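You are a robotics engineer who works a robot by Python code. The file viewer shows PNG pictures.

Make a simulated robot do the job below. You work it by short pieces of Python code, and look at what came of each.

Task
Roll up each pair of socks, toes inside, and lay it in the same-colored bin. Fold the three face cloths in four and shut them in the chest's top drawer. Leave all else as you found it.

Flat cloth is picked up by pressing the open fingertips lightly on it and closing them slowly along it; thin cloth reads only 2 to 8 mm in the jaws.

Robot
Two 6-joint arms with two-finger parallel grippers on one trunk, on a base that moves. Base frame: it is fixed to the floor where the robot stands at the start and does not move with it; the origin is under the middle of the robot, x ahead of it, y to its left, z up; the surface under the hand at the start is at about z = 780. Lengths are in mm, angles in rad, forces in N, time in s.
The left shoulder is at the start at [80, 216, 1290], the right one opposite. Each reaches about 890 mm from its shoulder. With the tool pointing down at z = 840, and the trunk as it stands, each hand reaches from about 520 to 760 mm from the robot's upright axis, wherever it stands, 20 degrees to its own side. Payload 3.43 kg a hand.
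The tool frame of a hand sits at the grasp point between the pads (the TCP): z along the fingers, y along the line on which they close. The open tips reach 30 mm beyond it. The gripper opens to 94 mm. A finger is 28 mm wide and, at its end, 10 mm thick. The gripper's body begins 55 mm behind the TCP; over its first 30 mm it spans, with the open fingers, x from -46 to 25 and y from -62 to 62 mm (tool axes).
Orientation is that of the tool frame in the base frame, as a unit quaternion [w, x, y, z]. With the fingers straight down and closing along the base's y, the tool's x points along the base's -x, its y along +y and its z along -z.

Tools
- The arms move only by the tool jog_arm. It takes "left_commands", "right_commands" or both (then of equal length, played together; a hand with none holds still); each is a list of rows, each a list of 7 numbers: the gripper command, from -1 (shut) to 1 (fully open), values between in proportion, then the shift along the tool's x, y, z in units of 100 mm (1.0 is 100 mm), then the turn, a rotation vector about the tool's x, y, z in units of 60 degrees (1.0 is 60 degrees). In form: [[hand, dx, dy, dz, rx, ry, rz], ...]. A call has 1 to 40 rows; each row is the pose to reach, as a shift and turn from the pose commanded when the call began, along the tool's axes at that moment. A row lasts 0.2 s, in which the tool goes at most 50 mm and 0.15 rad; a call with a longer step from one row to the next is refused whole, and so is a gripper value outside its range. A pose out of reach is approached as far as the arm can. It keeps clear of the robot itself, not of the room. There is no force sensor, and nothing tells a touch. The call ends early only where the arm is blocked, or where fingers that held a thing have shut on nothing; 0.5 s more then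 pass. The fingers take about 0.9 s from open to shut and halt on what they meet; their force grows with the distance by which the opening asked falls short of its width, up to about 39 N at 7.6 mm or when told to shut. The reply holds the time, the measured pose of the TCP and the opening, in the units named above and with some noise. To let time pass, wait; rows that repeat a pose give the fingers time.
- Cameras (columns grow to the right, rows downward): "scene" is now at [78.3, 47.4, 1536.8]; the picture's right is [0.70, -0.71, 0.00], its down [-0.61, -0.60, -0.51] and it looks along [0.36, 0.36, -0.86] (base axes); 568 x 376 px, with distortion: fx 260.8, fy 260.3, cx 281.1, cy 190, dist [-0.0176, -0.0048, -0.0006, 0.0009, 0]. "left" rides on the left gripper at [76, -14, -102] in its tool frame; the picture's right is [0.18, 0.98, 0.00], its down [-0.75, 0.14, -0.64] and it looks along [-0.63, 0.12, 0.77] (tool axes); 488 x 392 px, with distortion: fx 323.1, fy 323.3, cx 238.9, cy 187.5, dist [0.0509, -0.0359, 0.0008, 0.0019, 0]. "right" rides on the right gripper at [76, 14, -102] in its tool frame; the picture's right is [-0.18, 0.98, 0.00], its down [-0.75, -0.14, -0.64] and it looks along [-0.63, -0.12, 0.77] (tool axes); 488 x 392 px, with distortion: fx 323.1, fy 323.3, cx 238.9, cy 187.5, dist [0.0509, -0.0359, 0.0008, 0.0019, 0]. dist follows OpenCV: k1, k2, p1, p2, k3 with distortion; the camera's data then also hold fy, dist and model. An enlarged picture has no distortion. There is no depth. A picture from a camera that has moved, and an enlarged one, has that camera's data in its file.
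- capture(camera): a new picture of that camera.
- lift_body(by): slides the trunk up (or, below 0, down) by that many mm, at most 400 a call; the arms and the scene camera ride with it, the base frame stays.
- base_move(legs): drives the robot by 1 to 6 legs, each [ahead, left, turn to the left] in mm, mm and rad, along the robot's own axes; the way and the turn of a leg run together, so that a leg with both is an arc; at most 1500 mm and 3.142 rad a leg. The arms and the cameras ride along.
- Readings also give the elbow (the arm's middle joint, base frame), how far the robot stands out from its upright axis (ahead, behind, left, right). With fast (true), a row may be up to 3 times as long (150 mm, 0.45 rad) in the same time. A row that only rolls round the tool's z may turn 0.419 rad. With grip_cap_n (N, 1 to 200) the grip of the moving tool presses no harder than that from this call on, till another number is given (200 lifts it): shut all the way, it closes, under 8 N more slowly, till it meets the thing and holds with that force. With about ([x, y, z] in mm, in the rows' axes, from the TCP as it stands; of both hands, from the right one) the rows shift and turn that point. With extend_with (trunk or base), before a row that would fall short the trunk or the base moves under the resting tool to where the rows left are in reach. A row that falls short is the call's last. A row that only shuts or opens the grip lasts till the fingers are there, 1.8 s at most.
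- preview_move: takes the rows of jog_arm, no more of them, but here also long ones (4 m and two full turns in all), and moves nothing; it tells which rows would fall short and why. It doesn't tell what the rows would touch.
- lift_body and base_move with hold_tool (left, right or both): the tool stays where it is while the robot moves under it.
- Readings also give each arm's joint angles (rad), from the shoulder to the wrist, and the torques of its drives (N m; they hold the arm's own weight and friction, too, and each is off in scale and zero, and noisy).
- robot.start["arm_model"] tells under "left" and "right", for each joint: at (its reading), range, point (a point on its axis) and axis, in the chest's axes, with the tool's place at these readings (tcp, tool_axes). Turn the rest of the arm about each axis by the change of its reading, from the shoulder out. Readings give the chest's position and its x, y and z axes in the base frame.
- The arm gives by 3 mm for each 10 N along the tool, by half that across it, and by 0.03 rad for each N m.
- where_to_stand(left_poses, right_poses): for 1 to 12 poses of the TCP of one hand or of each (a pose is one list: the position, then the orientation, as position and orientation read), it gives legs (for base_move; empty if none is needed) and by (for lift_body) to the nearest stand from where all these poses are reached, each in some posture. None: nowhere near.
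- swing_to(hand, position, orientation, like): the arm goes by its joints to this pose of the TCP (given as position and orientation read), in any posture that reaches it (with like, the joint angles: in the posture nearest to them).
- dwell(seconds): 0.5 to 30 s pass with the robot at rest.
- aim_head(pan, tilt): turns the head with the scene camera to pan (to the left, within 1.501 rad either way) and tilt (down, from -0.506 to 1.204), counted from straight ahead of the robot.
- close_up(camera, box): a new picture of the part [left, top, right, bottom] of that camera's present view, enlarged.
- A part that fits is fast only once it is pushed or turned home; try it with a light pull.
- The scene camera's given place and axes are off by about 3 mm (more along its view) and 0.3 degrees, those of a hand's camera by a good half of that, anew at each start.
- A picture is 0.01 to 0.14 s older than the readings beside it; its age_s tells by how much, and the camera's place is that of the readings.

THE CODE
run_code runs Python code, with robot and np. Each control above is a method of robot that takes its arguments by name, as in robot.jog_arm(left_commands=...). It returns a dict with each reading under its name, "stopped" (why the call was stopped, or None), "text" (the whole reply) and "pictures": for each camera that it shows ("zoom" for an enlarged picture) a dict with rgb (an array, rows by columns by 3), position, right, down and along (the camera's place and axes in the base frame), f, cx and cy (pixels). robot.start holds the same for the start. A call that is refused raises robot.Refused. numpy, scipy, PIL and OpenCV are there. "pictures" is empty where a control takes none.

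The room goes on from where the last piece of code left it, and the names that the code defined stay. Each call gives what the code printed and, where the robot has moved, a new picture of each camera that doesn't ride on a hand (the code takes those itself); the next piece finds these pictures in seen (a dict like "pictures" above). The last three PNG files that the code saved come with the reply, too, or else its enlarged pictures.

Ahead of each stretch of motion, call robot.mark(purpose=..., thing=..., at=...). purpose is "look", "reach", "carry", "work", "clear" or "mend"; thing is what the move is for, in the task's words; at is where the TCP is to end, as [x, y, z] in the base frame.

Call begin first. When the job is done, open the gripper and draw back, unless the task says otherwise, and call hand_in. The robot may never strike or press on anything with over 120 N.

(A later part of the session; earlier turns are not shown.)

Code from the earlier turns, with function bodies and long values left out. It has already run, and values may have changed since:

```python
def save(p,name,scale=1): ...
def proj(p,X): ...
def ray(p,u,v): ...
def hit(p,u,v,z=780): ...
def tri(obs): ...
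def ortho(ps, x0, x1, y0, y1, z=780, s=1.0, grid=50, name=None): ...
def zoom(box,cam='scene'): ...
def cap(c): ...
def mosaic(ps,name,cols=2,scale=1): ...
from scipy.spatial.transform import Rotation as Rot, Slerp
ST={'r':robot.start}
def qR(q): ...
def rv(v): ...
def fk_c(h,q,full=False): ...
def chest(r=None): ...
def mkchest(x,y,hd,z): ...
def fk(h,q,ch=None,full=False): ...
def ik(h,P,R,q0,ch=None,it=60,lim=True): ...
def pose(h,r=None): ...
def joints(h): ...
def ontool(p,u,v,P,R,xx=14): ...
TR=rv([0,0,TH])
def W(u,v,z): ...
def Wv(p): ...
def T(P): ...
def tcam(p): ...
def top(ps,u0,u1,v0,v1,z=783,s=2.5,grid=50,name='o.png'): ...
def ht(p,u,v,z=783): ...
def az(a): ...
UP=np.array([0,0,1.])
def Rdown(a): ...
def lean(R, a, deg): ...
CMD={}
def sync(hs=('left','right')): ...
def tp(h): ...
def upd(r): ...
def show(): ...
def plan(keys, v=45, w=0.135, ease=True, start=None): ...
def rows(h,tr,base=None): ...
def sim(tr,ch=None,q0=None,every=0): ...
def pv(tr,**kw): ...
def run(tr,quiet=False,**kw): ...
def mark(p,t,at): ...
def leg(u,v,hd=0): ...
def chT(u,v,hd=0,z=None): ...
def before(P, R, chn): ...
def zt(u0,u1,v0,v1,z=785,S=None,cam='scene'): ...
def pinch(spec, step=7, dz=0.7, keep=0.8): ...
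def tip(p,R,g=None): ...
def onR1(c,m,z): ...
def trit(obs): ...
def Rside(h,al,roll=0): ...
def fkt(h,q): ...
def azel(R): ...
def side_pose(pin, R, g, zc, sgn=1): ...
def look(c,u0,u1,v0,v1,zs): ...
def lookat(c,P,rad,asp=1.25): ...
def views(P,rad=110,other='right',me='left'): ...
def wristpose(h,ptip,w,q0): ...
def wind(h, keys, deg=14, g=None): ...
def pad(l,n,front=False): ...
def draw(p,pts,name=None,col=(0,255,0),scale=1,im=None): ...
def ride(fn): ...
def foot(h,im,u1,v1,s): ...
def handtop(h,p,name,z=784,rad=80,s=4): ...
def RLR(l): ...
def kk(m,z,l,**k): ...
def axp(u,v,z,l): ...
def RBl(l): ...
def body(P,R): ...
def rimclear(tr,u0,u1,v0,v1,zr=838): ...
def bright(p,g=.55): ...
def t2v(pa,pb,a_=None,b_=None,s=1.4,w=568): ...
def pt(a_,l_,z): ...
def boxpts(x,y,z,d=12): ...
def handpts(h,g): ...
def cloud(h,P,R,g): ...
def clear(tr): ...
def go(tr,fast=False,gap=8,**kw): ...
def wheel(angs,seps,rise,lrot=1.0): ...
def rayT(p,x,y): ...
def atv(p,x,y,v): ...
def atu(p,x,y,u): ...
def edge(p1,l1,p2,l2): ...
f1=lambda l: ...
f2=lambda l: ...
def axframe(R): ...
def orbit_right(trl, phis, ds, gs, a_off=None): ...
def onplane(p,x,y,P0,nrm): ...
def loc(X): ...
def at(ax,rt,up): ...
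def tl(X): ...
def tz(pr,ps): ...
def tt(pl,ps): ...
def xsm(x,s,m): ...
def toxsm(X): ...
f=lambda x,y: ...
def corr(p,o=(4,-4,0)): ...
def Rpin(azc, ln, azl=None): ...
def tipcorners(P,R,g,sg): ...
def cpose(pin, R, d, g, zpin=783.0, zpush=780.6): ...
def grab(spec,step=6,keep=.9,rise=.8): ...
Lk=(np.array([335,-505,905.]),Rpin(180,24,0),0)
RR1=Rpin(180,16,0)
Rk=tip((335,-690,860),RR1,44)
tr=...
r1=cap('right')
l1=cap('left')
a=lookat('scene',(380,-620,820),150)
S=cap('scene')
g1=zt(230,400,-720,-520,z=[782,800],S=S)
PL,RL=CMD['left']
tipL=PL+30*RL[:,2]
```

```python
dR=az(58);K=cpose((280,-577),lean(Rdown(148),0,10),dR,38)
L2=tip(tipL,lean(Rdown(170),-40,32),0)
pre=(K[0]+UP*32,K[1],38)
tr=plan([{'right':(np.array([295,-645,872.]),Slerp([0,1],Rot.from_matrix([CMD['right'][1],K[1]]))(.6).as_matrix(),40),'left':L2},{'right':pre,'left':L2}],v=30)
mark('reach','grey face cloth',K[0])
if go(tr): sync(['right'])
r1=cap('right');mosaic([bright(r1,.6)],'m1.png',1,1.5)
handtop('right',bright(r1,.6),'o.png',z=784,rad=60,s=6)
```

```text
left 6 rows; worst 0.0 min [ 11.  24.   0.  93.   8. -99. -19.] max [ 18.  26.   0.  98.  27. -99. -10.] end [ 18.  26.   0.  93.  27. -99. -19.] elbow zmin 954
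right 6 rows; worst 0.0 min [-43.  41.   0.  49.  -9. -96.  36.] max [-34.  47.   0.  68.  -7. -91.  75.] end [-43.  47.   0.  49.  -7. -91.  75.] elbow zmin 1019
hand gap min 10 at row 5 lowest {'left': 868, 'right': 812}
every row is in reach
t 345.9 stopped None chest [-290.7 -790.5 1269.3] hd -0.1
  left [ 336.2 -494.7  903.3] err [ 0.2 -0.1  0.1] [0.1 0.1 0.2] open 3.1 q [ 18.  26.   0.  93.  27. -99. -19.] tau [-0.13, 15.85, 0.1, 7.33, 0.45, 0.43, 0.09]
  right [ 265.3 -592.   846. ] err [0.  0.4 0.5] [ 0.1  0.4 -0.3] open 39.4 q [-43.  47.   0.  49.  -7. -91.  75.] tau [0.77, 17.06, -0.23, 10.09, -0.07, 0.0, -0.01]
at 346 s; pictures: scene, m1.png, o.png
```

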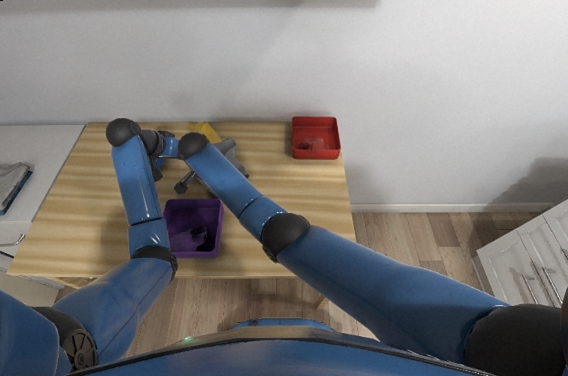

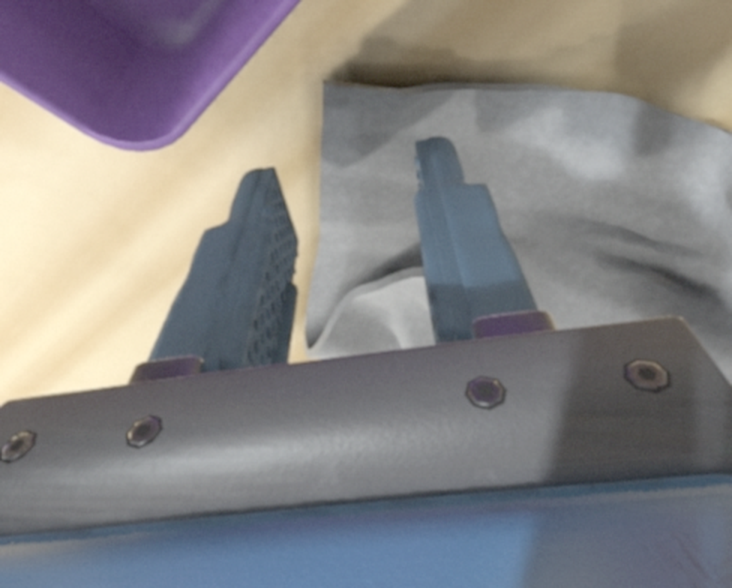

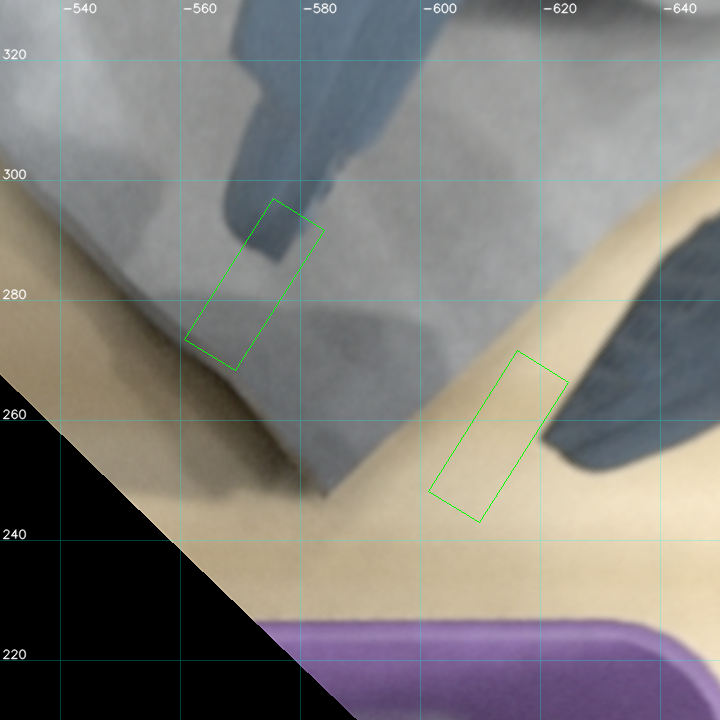

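```python
K=cpose((282,-580),lean(Rdown(146),0,10),az(56),38,783.6,781.0)
tr=plan([{'right':(K[0]+UP*10,K[1],38),'v':20},{'right':K,'v':7}])
go(tr)
run(grab({'right':az(56)},rise=1.2))
r1=zoom([130,20,380,220],'right');mosaic([bright(r1,.6)],'m1.png',1,1.5)
```

```text
right 4 rows; worst 0.0 min [-43.  47.   0.  43.  -7. -89.  76.] max [-43.  47.   0.  47.  -7. -85.  77.] end [-43.  47.   0.  43.  -7. -85.  77.] elbow zmin 1050
hand gap min 11 at row 0 lowest {'right': 780}
every row is in reach
t 346.8 stopped None chest [-290.7 -790.  1269.3] hd -0.1
  left [ 336.1 -494.4  903.2] err [ 0.1  0.2 -0. ] [0.1 0.1 0.2] open 3.1 q [ 18.  26.   0.  93.  27. -99. -19.] tau [-0.06, 16.07, -0.02, 7.25, 0.56, 0.44, 0.06]
  right [ 267.  -595.   814.2] err [0.2 0.1 0.3] [ 0.3 -0.4  0.3] open 39.4 q [-43.  47.   0.  44.  -7. -85.  77.] tau [-0.62, 17.33, -0.22, 9.15, -0.13, 0.11, 0.12]
t 349.7 stopped None chest [-290.7 -790.1 1269.3] hd -0.1
  left [ 336.1 -494.4  903.2] err [ 0.1  0.2 -0. ] [0.1 0.1 0.2] open 3.1 q [ 18.  26.   0.  93.  27. -99. -19.] tau [-0.07, 16.0, 0.04, 7.38, 0.52, 0.44, 0.07]
  right [ 275.1 -583.2  816.4] err [0.6 0.3 0.3] [-0.1 -0.4  0.3] open 4.7 q [-43.  52.   0.  35.  -8. -81.  78.] tau [0.18, 17.54, -0.14, 9.6, -0.22, 0.06, 0.08]
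at 350 s; pictures: scene, m1.png
```

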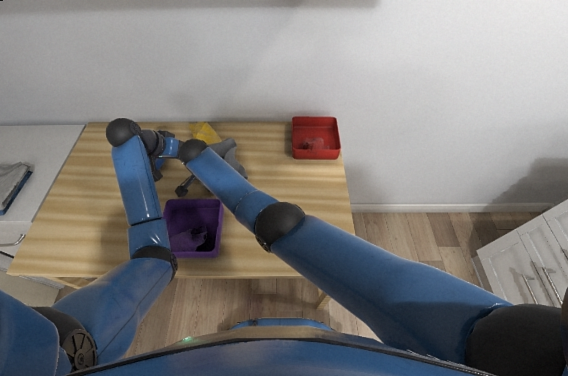

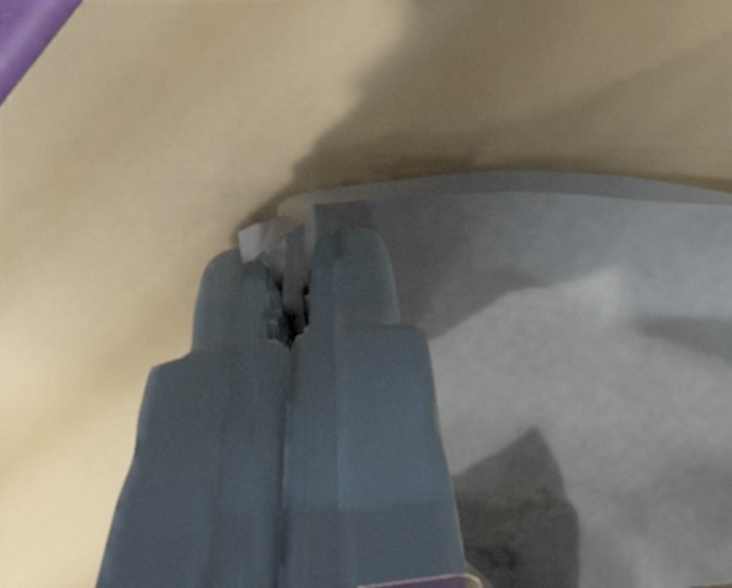

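```python
RH=Rpin(180,18,0)
tL=CMD['left'][0]+30*CMD['left'][1][:,2];tR=CMD['right'][0]+30*CMD['right'][1][:,2]
tr=plan([{'right':tip(tR+np.array([8,-38,35]),lean(Rdown(155),0,12),0),'left':tip(tL+np.array([-5,-12,15]),lean(Rdown(172),-30,28),0),'v':25},
         {'right':tip((292,-700,900),lean(Rdown(170),0,16),0),'left':tip((315,-535,935),lean(Rdown(176),-15,22),0)},
         {'right':tip((300,-778,985),RH,0),'left':tip((300,-582,985),RH,0)}],v=34)
mark('carry','grey face cloth',(300,-680,1140))
if go(tr):
    ride(lambda: robot.lift_body(by=130));sync();show()
a=lookat('scene',(310,-680,1000),190);mosaic([bright(a,.7),bright(cap('left'),.6),bright(cap('right'),.6)],'m1.png',2,1.5)
```

```text
left 10 rows; worst 93.7 min [  -1.   25.    0.   94.   -0. -115.  -18.] max [ 17.  31.   0. 113.  25. -99.   1.] end [  -1.   31.    0.  113.   -0. -115.    1.] elbow zmin 957
right 10 rows; worst 46.1 min [ -43.   36.    0.   41.  -10. -115.   22.] max [-28.  49.   0.  99.  -7. -84.  75.] end [ -28.   37.    0.   99.   -9. -115.   22.] elbow zmin 996
hand gap min 12 at row 1 lowest {'left': 871, 'right': 790}
left hand would fall short: row 7, 8, 9, 10 (row 7: joint 5 at its end (1 is at the shoulder); short by 7.0 mm and 0.017 rad; no clear posture reaches the last pose from here; it does with the base 0.0 mm ahead and -100.0 to the left and the trunk moved by 150.0; with extend_with the robot looks for a place from which the rows are in reach)
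right hand would fall short: row 9, 10 (row 9: joint 5 at its end (1 is at the shoulder); short by 23.0 mm and 0.035 rad; the last pose is in reach with the trunk moved by 50.0 mm; with extend_with the robot looks for a place from which the rows are in reach)
NOT RUN
at 350 s; pictures: scene, m1.png
```

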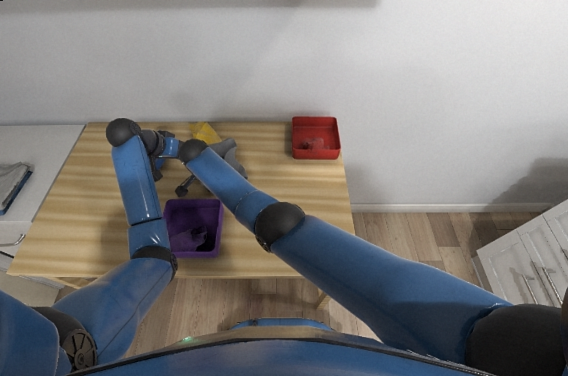

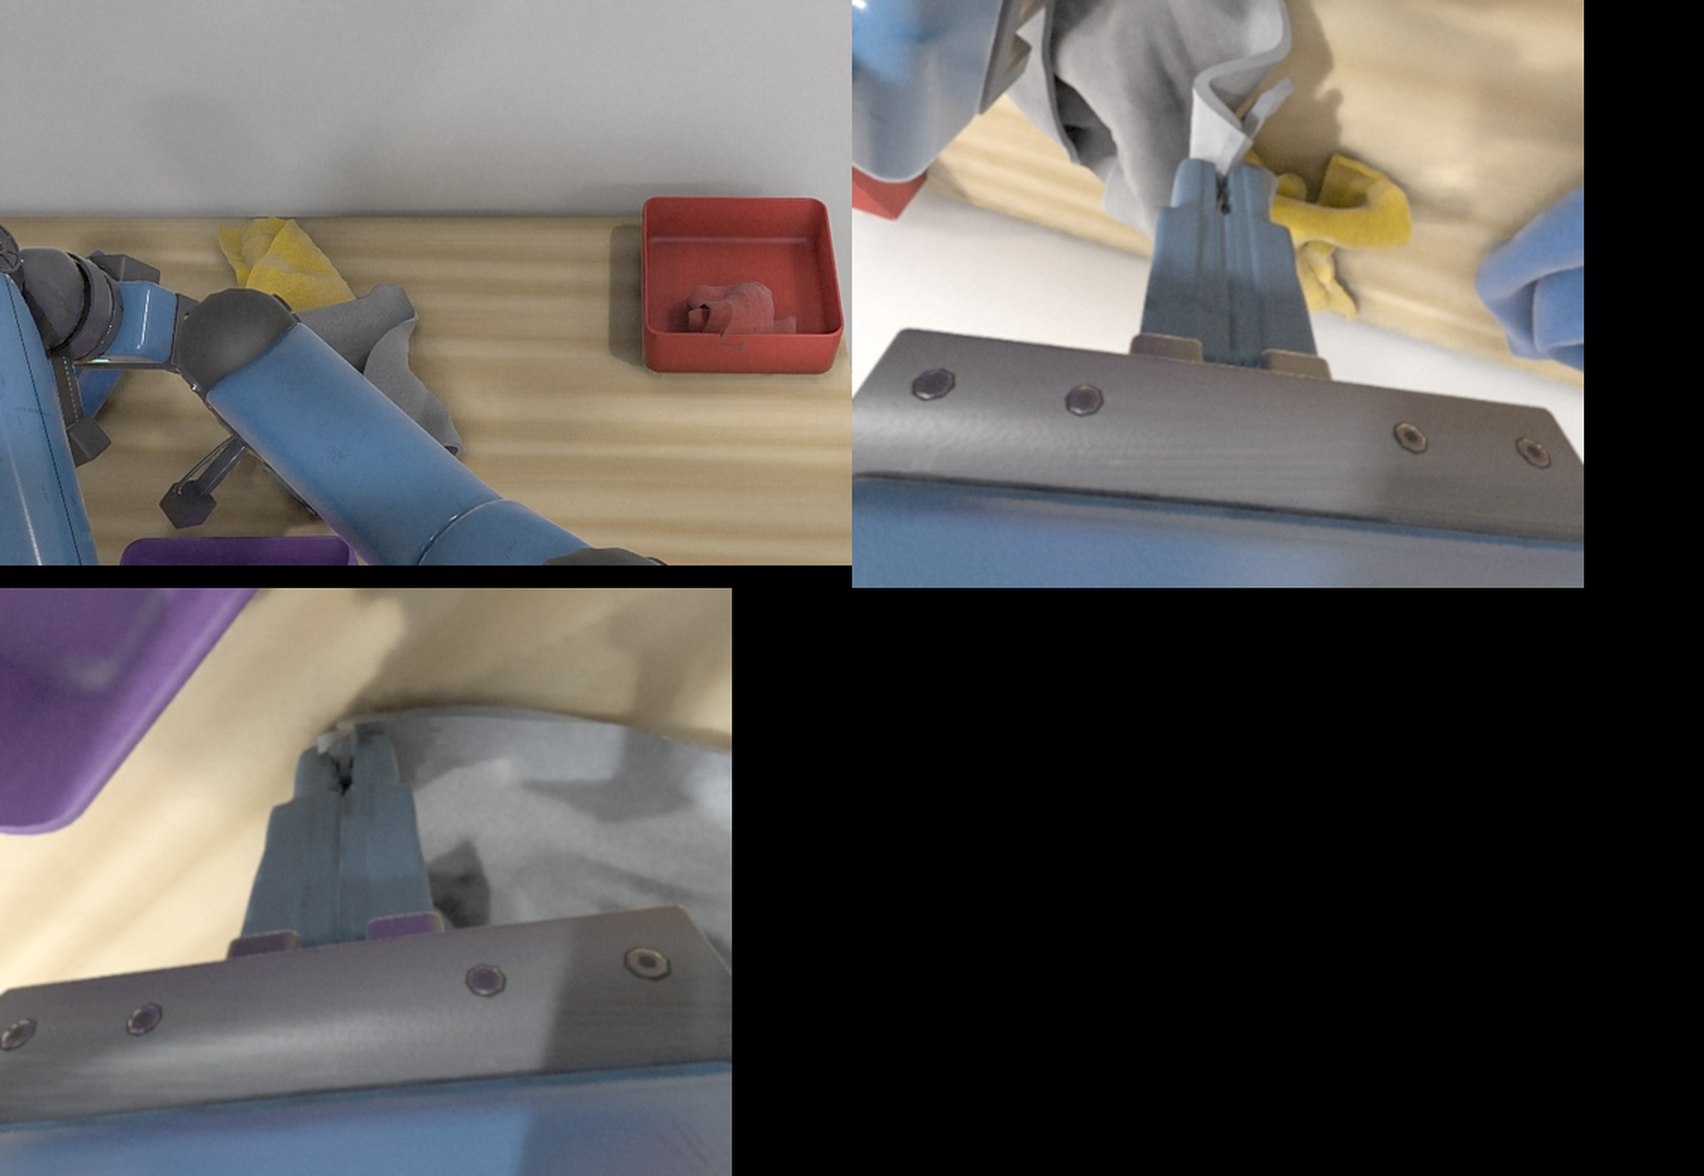

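```python
RH=Rpin(180,28,0)
tr=plan([{'right':tip(tR+np.array([8,-38,30]),lean(Rdown(155),0,14),0),'left':tip(tL+np.array([-5,-12,8]),lean(Rdown(172),-30,30),0),'v':25},
         {'right':tip((294,-700,875),lean(Rdown(170),0,22),0),'left':tip((318,-535,905),lean(Rdown(176),-15,28),0)},
         {'right':tip((305,-778,930),RH,0),'left':tip((305,-582,930),RH,0)}],v=34)
mark('carry','grey face cloth',(300,-680,1090))
if go(tr):
    ride(lambda: robot.lift_body(by=130));sync();show()
a=lookat('scene',(310,-680,960),190);mosaic([bright(a,.7),bright(cap('left'),.6),bright(cap('right'),.6)],'m1.png',2,1.5)
```

```text
left 9 rows; worst 0.0 min [  -1.   19.    0.   94.   -1. -107.  -18.] max [ 17.  25.   0. 116.  26. -99.   1.] end [  -1.   19.    0.  116.   -1. -107.    1.] elbow zmin 939
right 9 rows; worst 0.0 min [ -43.   27.    0.   42.  -14. -104.   23.] max [-29.  49.   0. 103.  -8. -84.  75.] end [ -29.   27.    0.  103.  -14. -104.   23.] elbow zmin 963
hand gap min 12 at row 1 lowest {'left': 870, 'right': 790}
every row is in reach
t 352.3 stopped None chest [-290.8 -790.5 1269.3] hd -0.1
  left [ 290.  -588.8  957.8] err [-0.9 -6.8  1.3] [-2.1 -0.  -0.9] open 4.3 q [  -1.   19.    0.  116.    2. -107.    1.] tau [10.33, 12.94, 0.06, 6.39, -4.97, 0.28, -0.06]
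  right [ 289.9 -771.6  958.2] err [-1.   6.4  1.7] [ 1.5 -0.3  1.6] open 5.5 q [ -30.   27.    0.  103.  -12. -104.   23.] tau [15.43, 10.74, 0.03, 8.82, -5.94, -0.99, 0.06]
t 354.5 stopped None chest [-290.6 -790.3 1400. ] hd -0.1
  left [ 290.1 -588.9 1086.9] err [0. 0. 0.] [0. 0. 0.] open 4.3 q [  -1.   19.    0.  116.    2. -107.    1.] tau [10.14, 13.19, 0.03, 6.69, -4.87, 0.22, -0.05]
  right [ 289.7 -771.4 1087.3] err [0. 0. 0.] [0. 0. 0.] open 5.5 q [ -30.   27.    0.  103.  -12. -104.   23.] tau [14.88, 10.91, 0.01, 9.18, -5.9, -1.04, 0.06]
at 355 s; pictures: scene, m1.png
```

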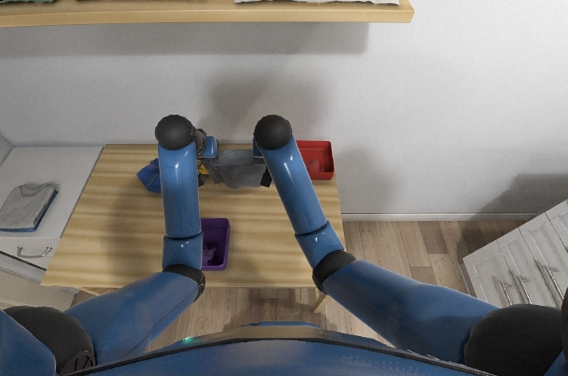

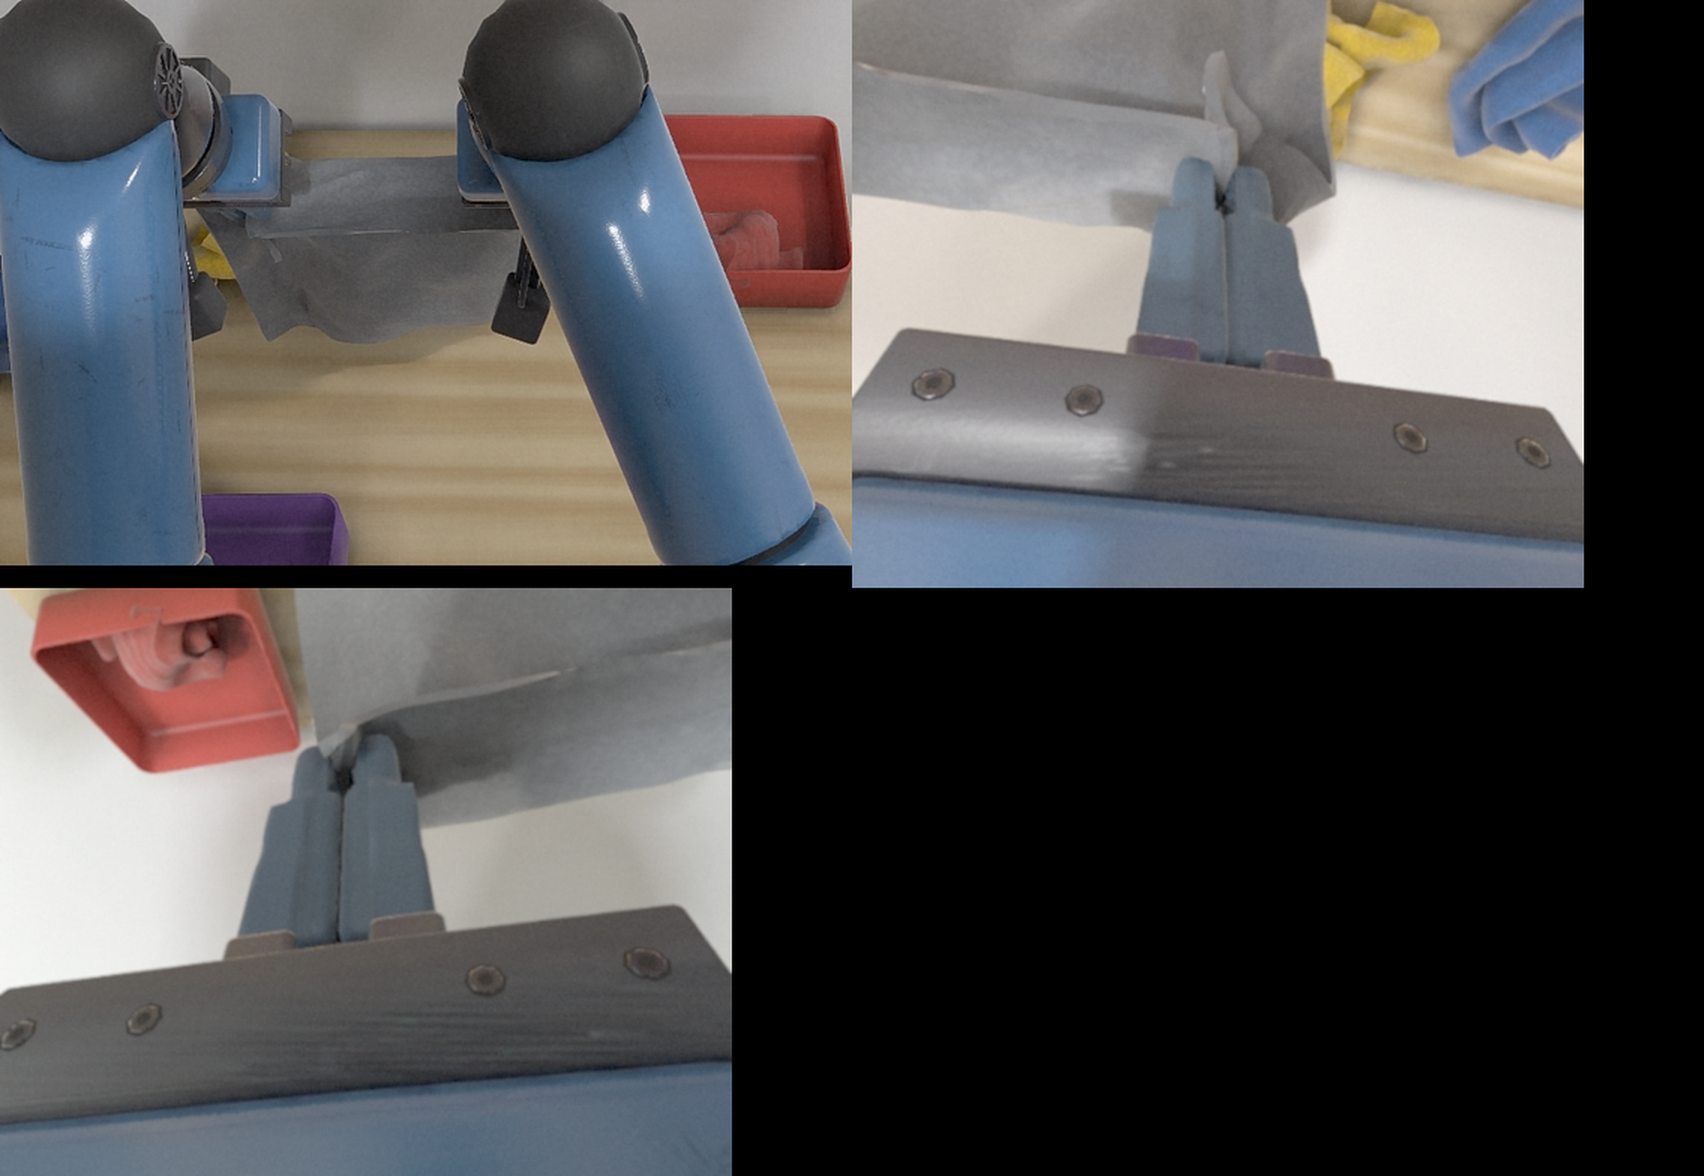

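```python
mark('carry','grey face cloth',(300,-680,1090))
tr={'left':[(CMD['left'][0]+np.array([0,-d,0]),CMD['left'][1],0) for d in (5,10)],'right':[(CMD['right'][0]+np.array([0,d,0]),CMD['right'][1],0) for d in (5,10)]}
run(tr);sync()
a=lookat('scene',(310,-680,930),150);mosaic([bright(a,.6),bright(cap('left'),.6),bright(cap('right'),.6)],'m1.png',2,1.5)
print([CMD[h][0]+30*CMD[h][1][:,2] for h in CMD])
```

```text
t 355.8 stopped None chest [-290.7 -790.2 1400. ] hd -0.1
  left [ 290.5 -593.8 1086.8] err [ 0.5  5.  -0.1] [1.  0.  0.7] open 3.1 q [  -2.   19.    0.  116.    0. -107.    2.] tau [3.5, 13.52, -0.02, 6.5, -1.81, 0.44, 0.0]
  right [ 290.4 -766.2 1087.3] err [ 0.7 -4.8  0. ] [-0.9 -0.1 -0.8] open 4.7 q [ -30.   27.    0.  102.  -14. -104.   24.] tau [5.22, 12.06, -0.01, 9.35, -2.34, -0.11, 0.08]
[array([ 304.6, -594.4, 1060.3]), array([ 304.7, -765.8, 1060.9])]
at 356 s; pictures: scene, m1.png
```

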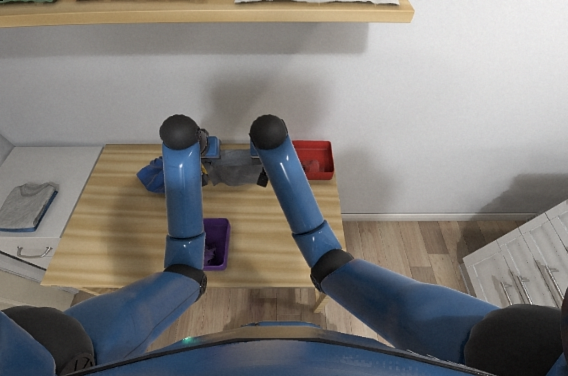

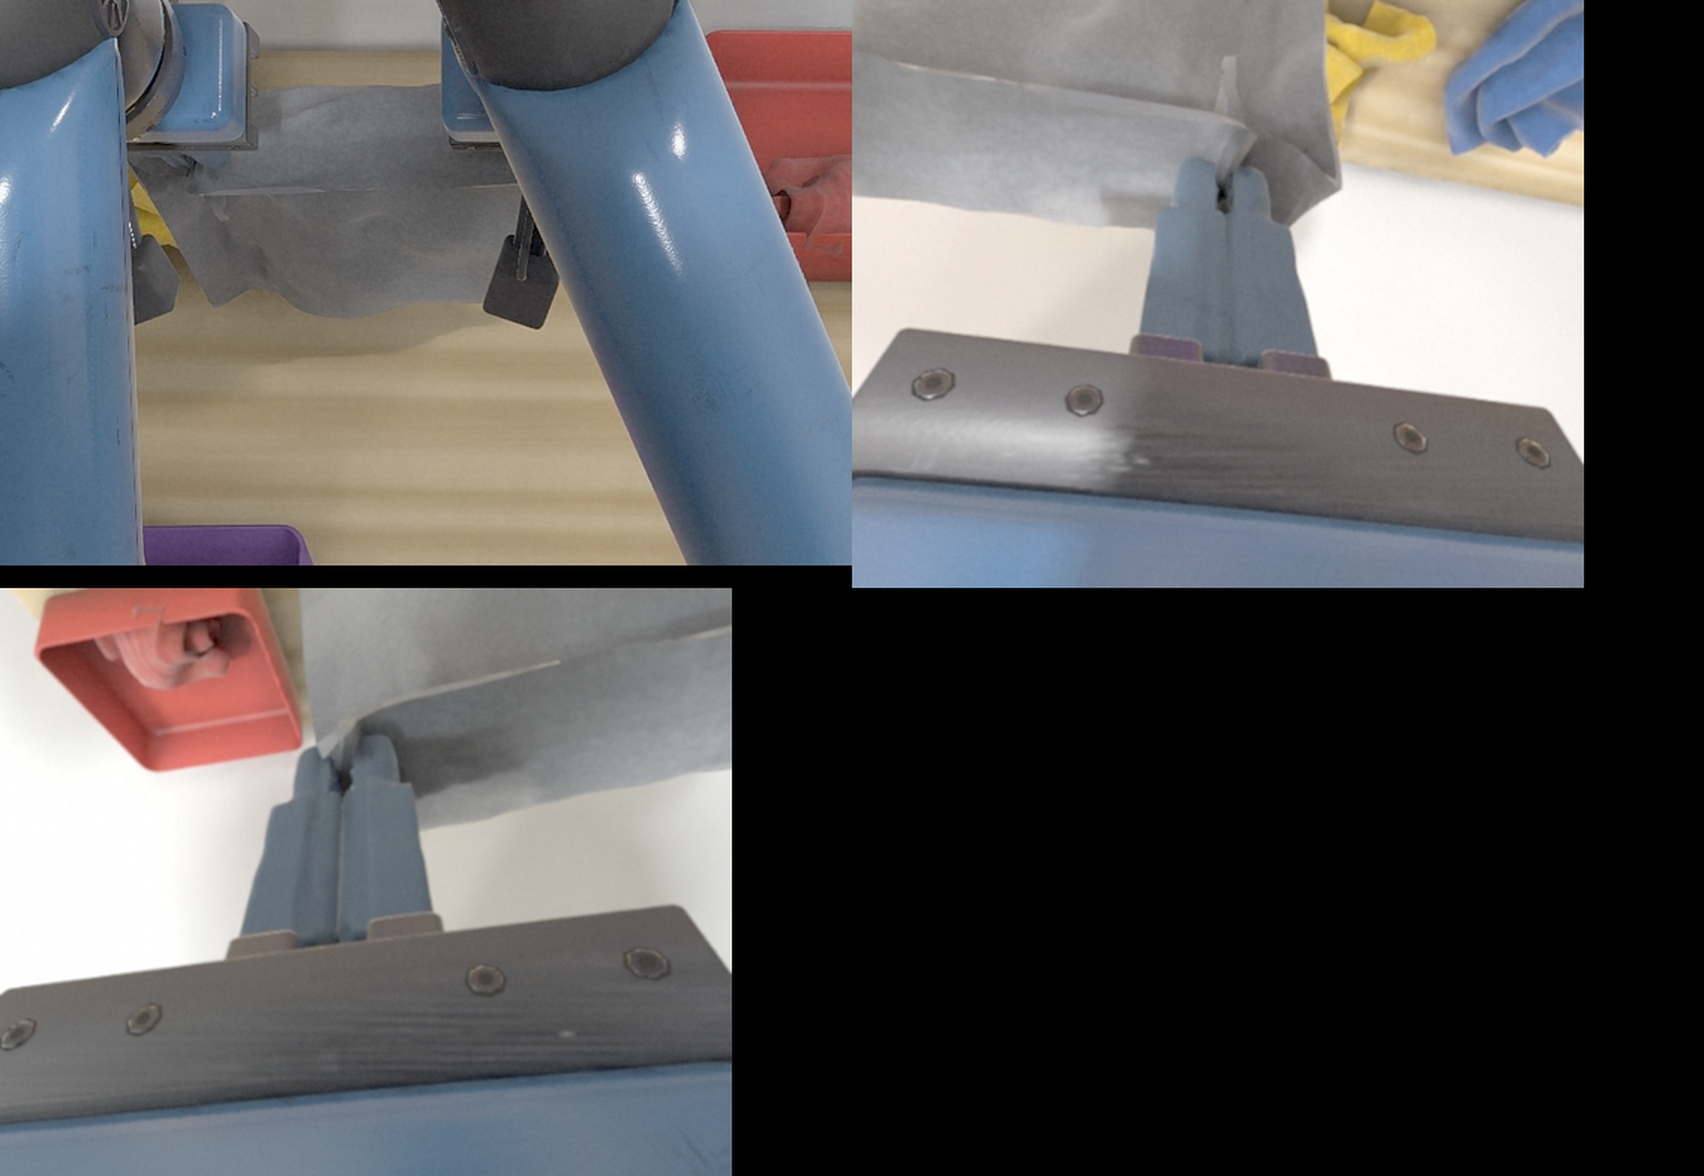

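```python
tr={'left':[(CMD['left'][0]+np.array([0,-d,0]),CMD['left'][1],0) for d in (4,7)],'right':[(CMD['right'][0]+np.array([0,d,0]),CMD['right'][1],0) for d in (4,7)]}
run(tr);sync()
lz=zoom([170,0,370,170],'left');rz=zoom([150,20,350,180],'right');a=lookat('scene',(320,-630,980),90)
def con(p,g=.8):
    im=p['rgb'].astype(float);lo,hi=np.percentile(im,1),np.percentile(im,97);q=dict(p);q['rgb']=(255*np.clip((im-lo)/(hi-lo),0,1)**g).astype(np.uint8);return q
mosaic([con(lz),con(rz),con(a)],'m1.png',2,1.6)
print([CMD[h][0]+30*CMD[h][1][:,2] for h in CMD])
```

```text
t 359.4 stopped None chest [-290.7 -790.2 1400. ] hd -0.1
  left [ 290.5 -598.4 1086.4] err [-0.1  2.4 -0.4] [0.8 0.  0.2] open 3.1 q [  -3.   19.    0.  116.   -1. -107.    3.] tau [-0.02, 13.87, 0.03, 6.46, -0.09, 0.67, 0.02]
  right [ 291.3 -761.9 1086.1] err [ 0.8 -2.7 -1.2] [-0.5  0.2 -0.5] open 4.7 q [ -31.   28.    0.  101.  -14. -104.   24.] tau [-0.38, 13.61, -0.19, 8.7, -0.38, 0.49, 0.08]
[array([ 304.5, -598.5, 1059.9]), array([ 305.4, -761.8, 1059.7])]
at 360 s; pictures: scene, m1.png
```

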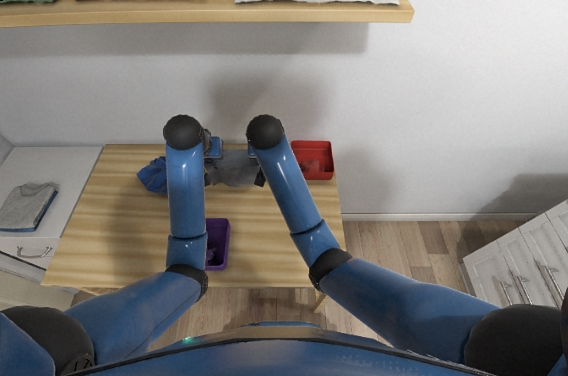

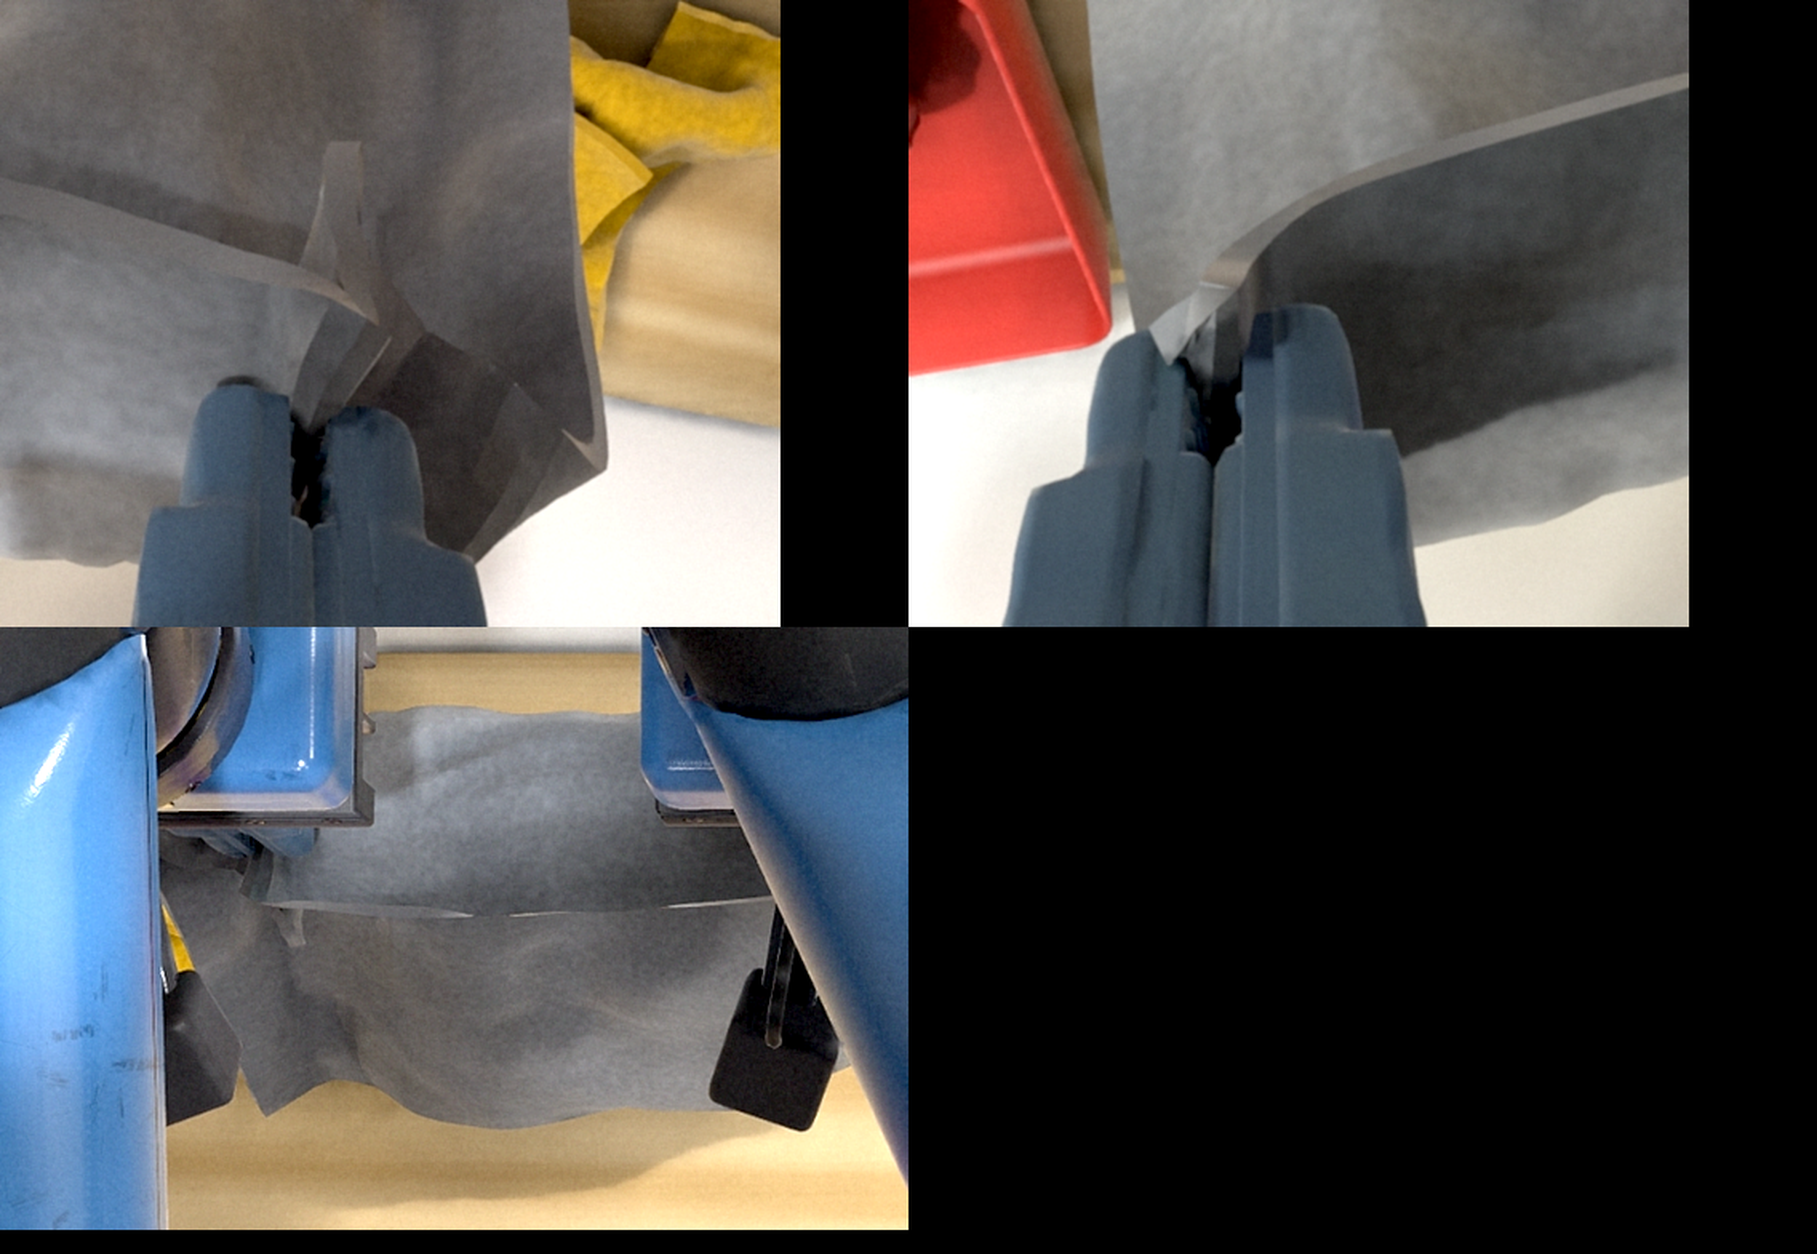

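```python
mark('carry','grey face cloth',(255,-190,1086))
ride(lambda: robot.base_move(legs=[leg(-325,-300,0)]));sync();show()
S=cap('scene');a=zoom([60,120,330,300],'scene');mosaic([bright(a,.7)],'m1.png',1,2.2)
r=ST['r'];print({k:v for k,v in r.items() if 'stands' in k or 'out' in k})
```

```text
t 363.8 stopped None chest [-329.3 -299.9 1400. ] hd 0.8
  left [ 249.   -98.3 1086.9] err [0. 0. 0.] [0. 0. 0.] open 3.1 q [  -3.   19.    0.  116.   -1. -107.    3.] tau [0.06, 13.54, 0.09, 6.64, -0.04, 0.61, 0.07]
  right [ 252.4 -260.3 1086.4] err [0. 0. 0.] [0. 0. 0.] open 4.7 q [ -31.   28.    0.  101.  -14. -104.   25.] tau [0.15, 13.17, -0.12, 9.02, -0.43, 0.38, 0.02]
{'stands out': [610.0, 400.0, 340.0, 370.0], "left joints allow a turn about the tool's z of": [2.967, -2.967], "right joints allow a turn about the tool's z of": [2.443, -3.316], 'right hand out of reach, approached as far as the arm can': 'row 5 (row 5: joint 6 at its end (1 is at the shoulder); short by 4.0 mm and 0.0 rad)'}
at 364 s; pictures: scene, m1.png
```

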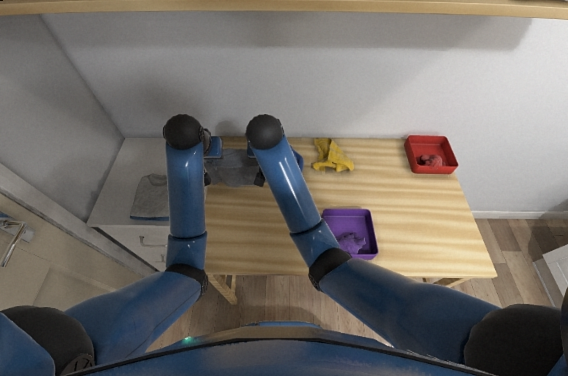

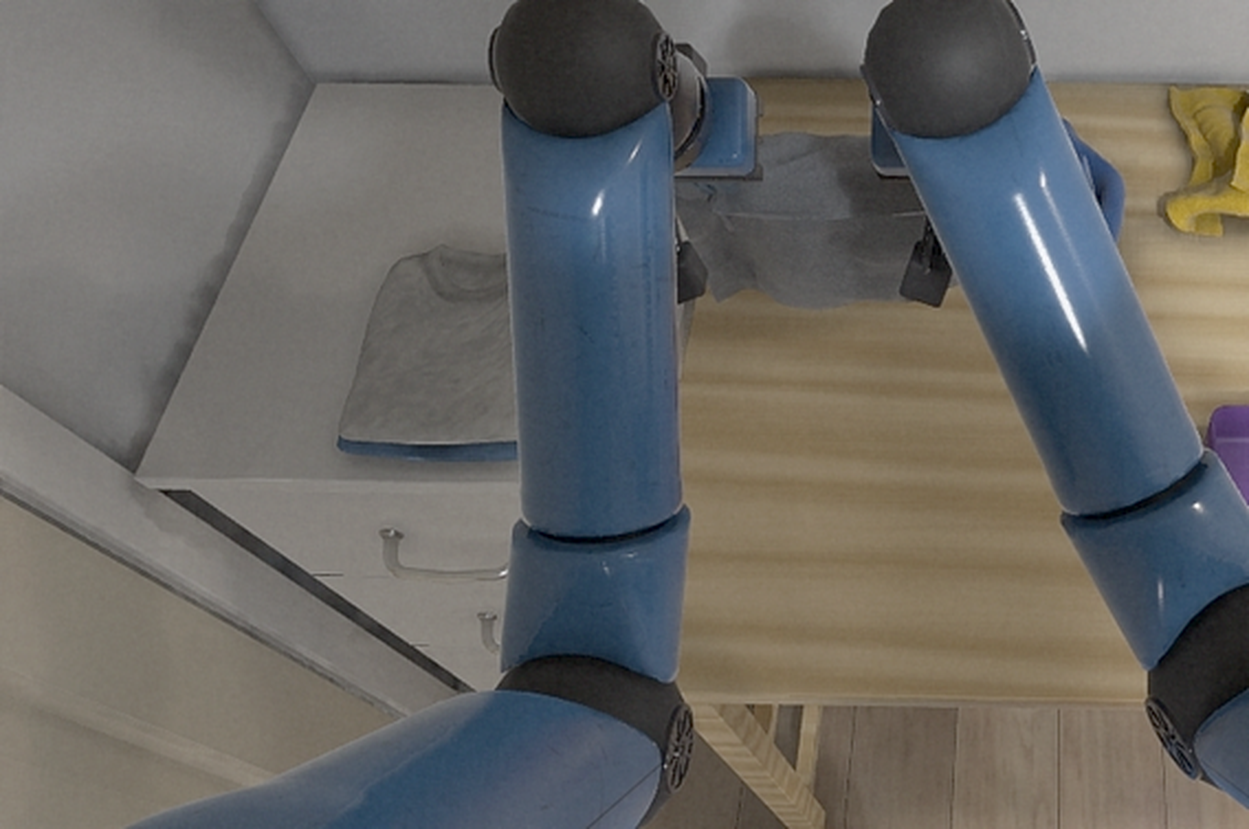

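```python
PL,RL=CMD['left'];PR,RR=CMD['right'];tR=PR+30*RR[:,2]
mark('mend','grey face cloth',(170,-330,960))
tr=plan([{'left':(PL,RL,30),'right':(PR,RR,0),'n':3},
         {'left':(PL+np.array([-25,25,-5]),RL,36),'right':(PR,RR,0),'n':2},
         {'left':(np.array([150,-70,1000.]),Rpin(172,22,0),38),'right':tip((235,-275,1020),Rpin(182,26,0),0),'v':36},
         {'left':(np.array([110,-80,950.]),Rpin(172,14,0),38),'right':tip((150,-335,925),Rpin(188,14,0),0),'v':30}])
if go(tr): sync()
a=lookat('scene',(230,-220,820),200);mosaic([bright(a,.6),bright(cap('left'),.6),bright(cap('right'),.6)],'m1.png',2,1.5)
```

```text
left 14 rows; worst 0.0 min [  -3.   -4.    0.  115.   -1. -108.  -10.] max [   1.   19.    0.  124.    1. -102.    2.] end [  -0.   -4.    0.  121.    0. -103.   -9.] elbow zmin 1036
right 14 rows; worst 0.0 min [ -31.    7.    0.  101.  -14. -104.   18.] max [ -27.   28.    0.  109.   -7. -103.   25.] end [ -27.    7.    0.  109.   -7. -104.   18.] elbow zmin 1045
hand gap min 39 at row 0 lowest {'left': 917, 'right': 921}
every row is in reach
t 368.1 stopped None chest [-329.1 -300.6 1400. ] hd 0.8
  left [110.1 -81.1 949.9] err [ 0.1 -1.1 -0.1] [-0.1  0.2 -0.1] open 37.1 q [  -0.   -4.    0.  121.    0. -103.   -8.] tau [0.12, 7.38, -0.05, 7.36, -0.01, 0.29, 0.05]
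  right [ 142.8 -336.2  954. ] err [ 0.  -1.2 -0.1] [0.1 0.1 0. ] open 4.7 q [ -27.    7.    0.  109.   -6. -104.   17.] tau [-0.81, 8.8, -0.12, 9.29, -0.26, 0.09, 0.07]
at 368 s; pictures: scene, m1.png
```

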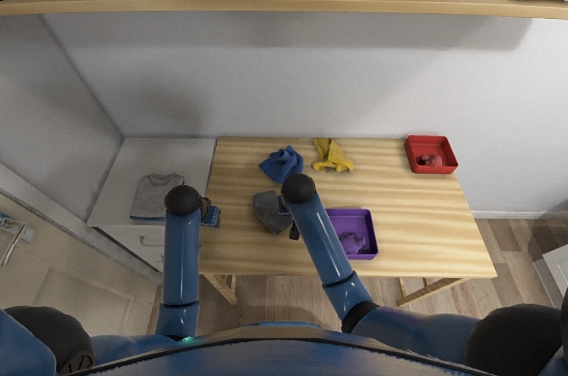

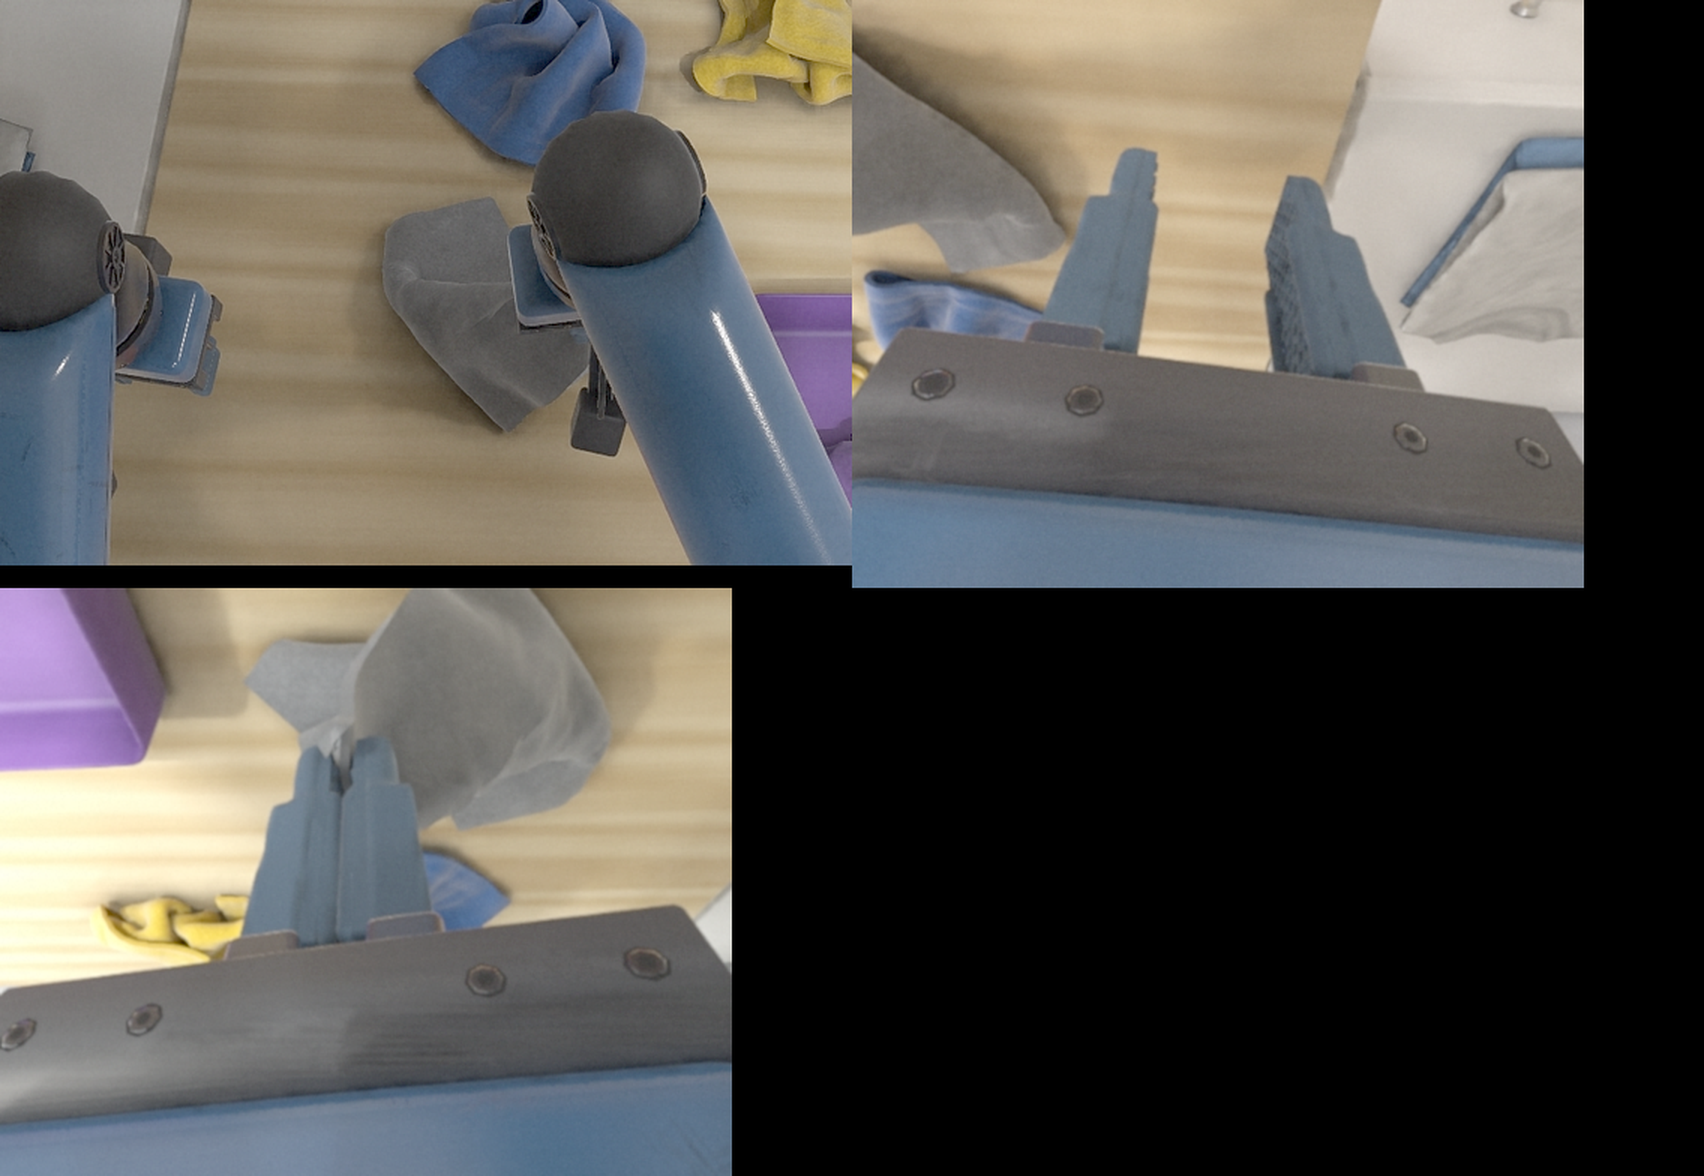

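```python
S=cap('scene');g1=zt(90,340,-400,-130,z=[782,840],S=S)
save(con(g1)['rgb'],'m1.png',2.2)
top([corr(con(g1))],80,340,-400,-140,z=784,s=3.5,grid=20)
```

```text
at 369 s; pictures: m1.png, o.png
```

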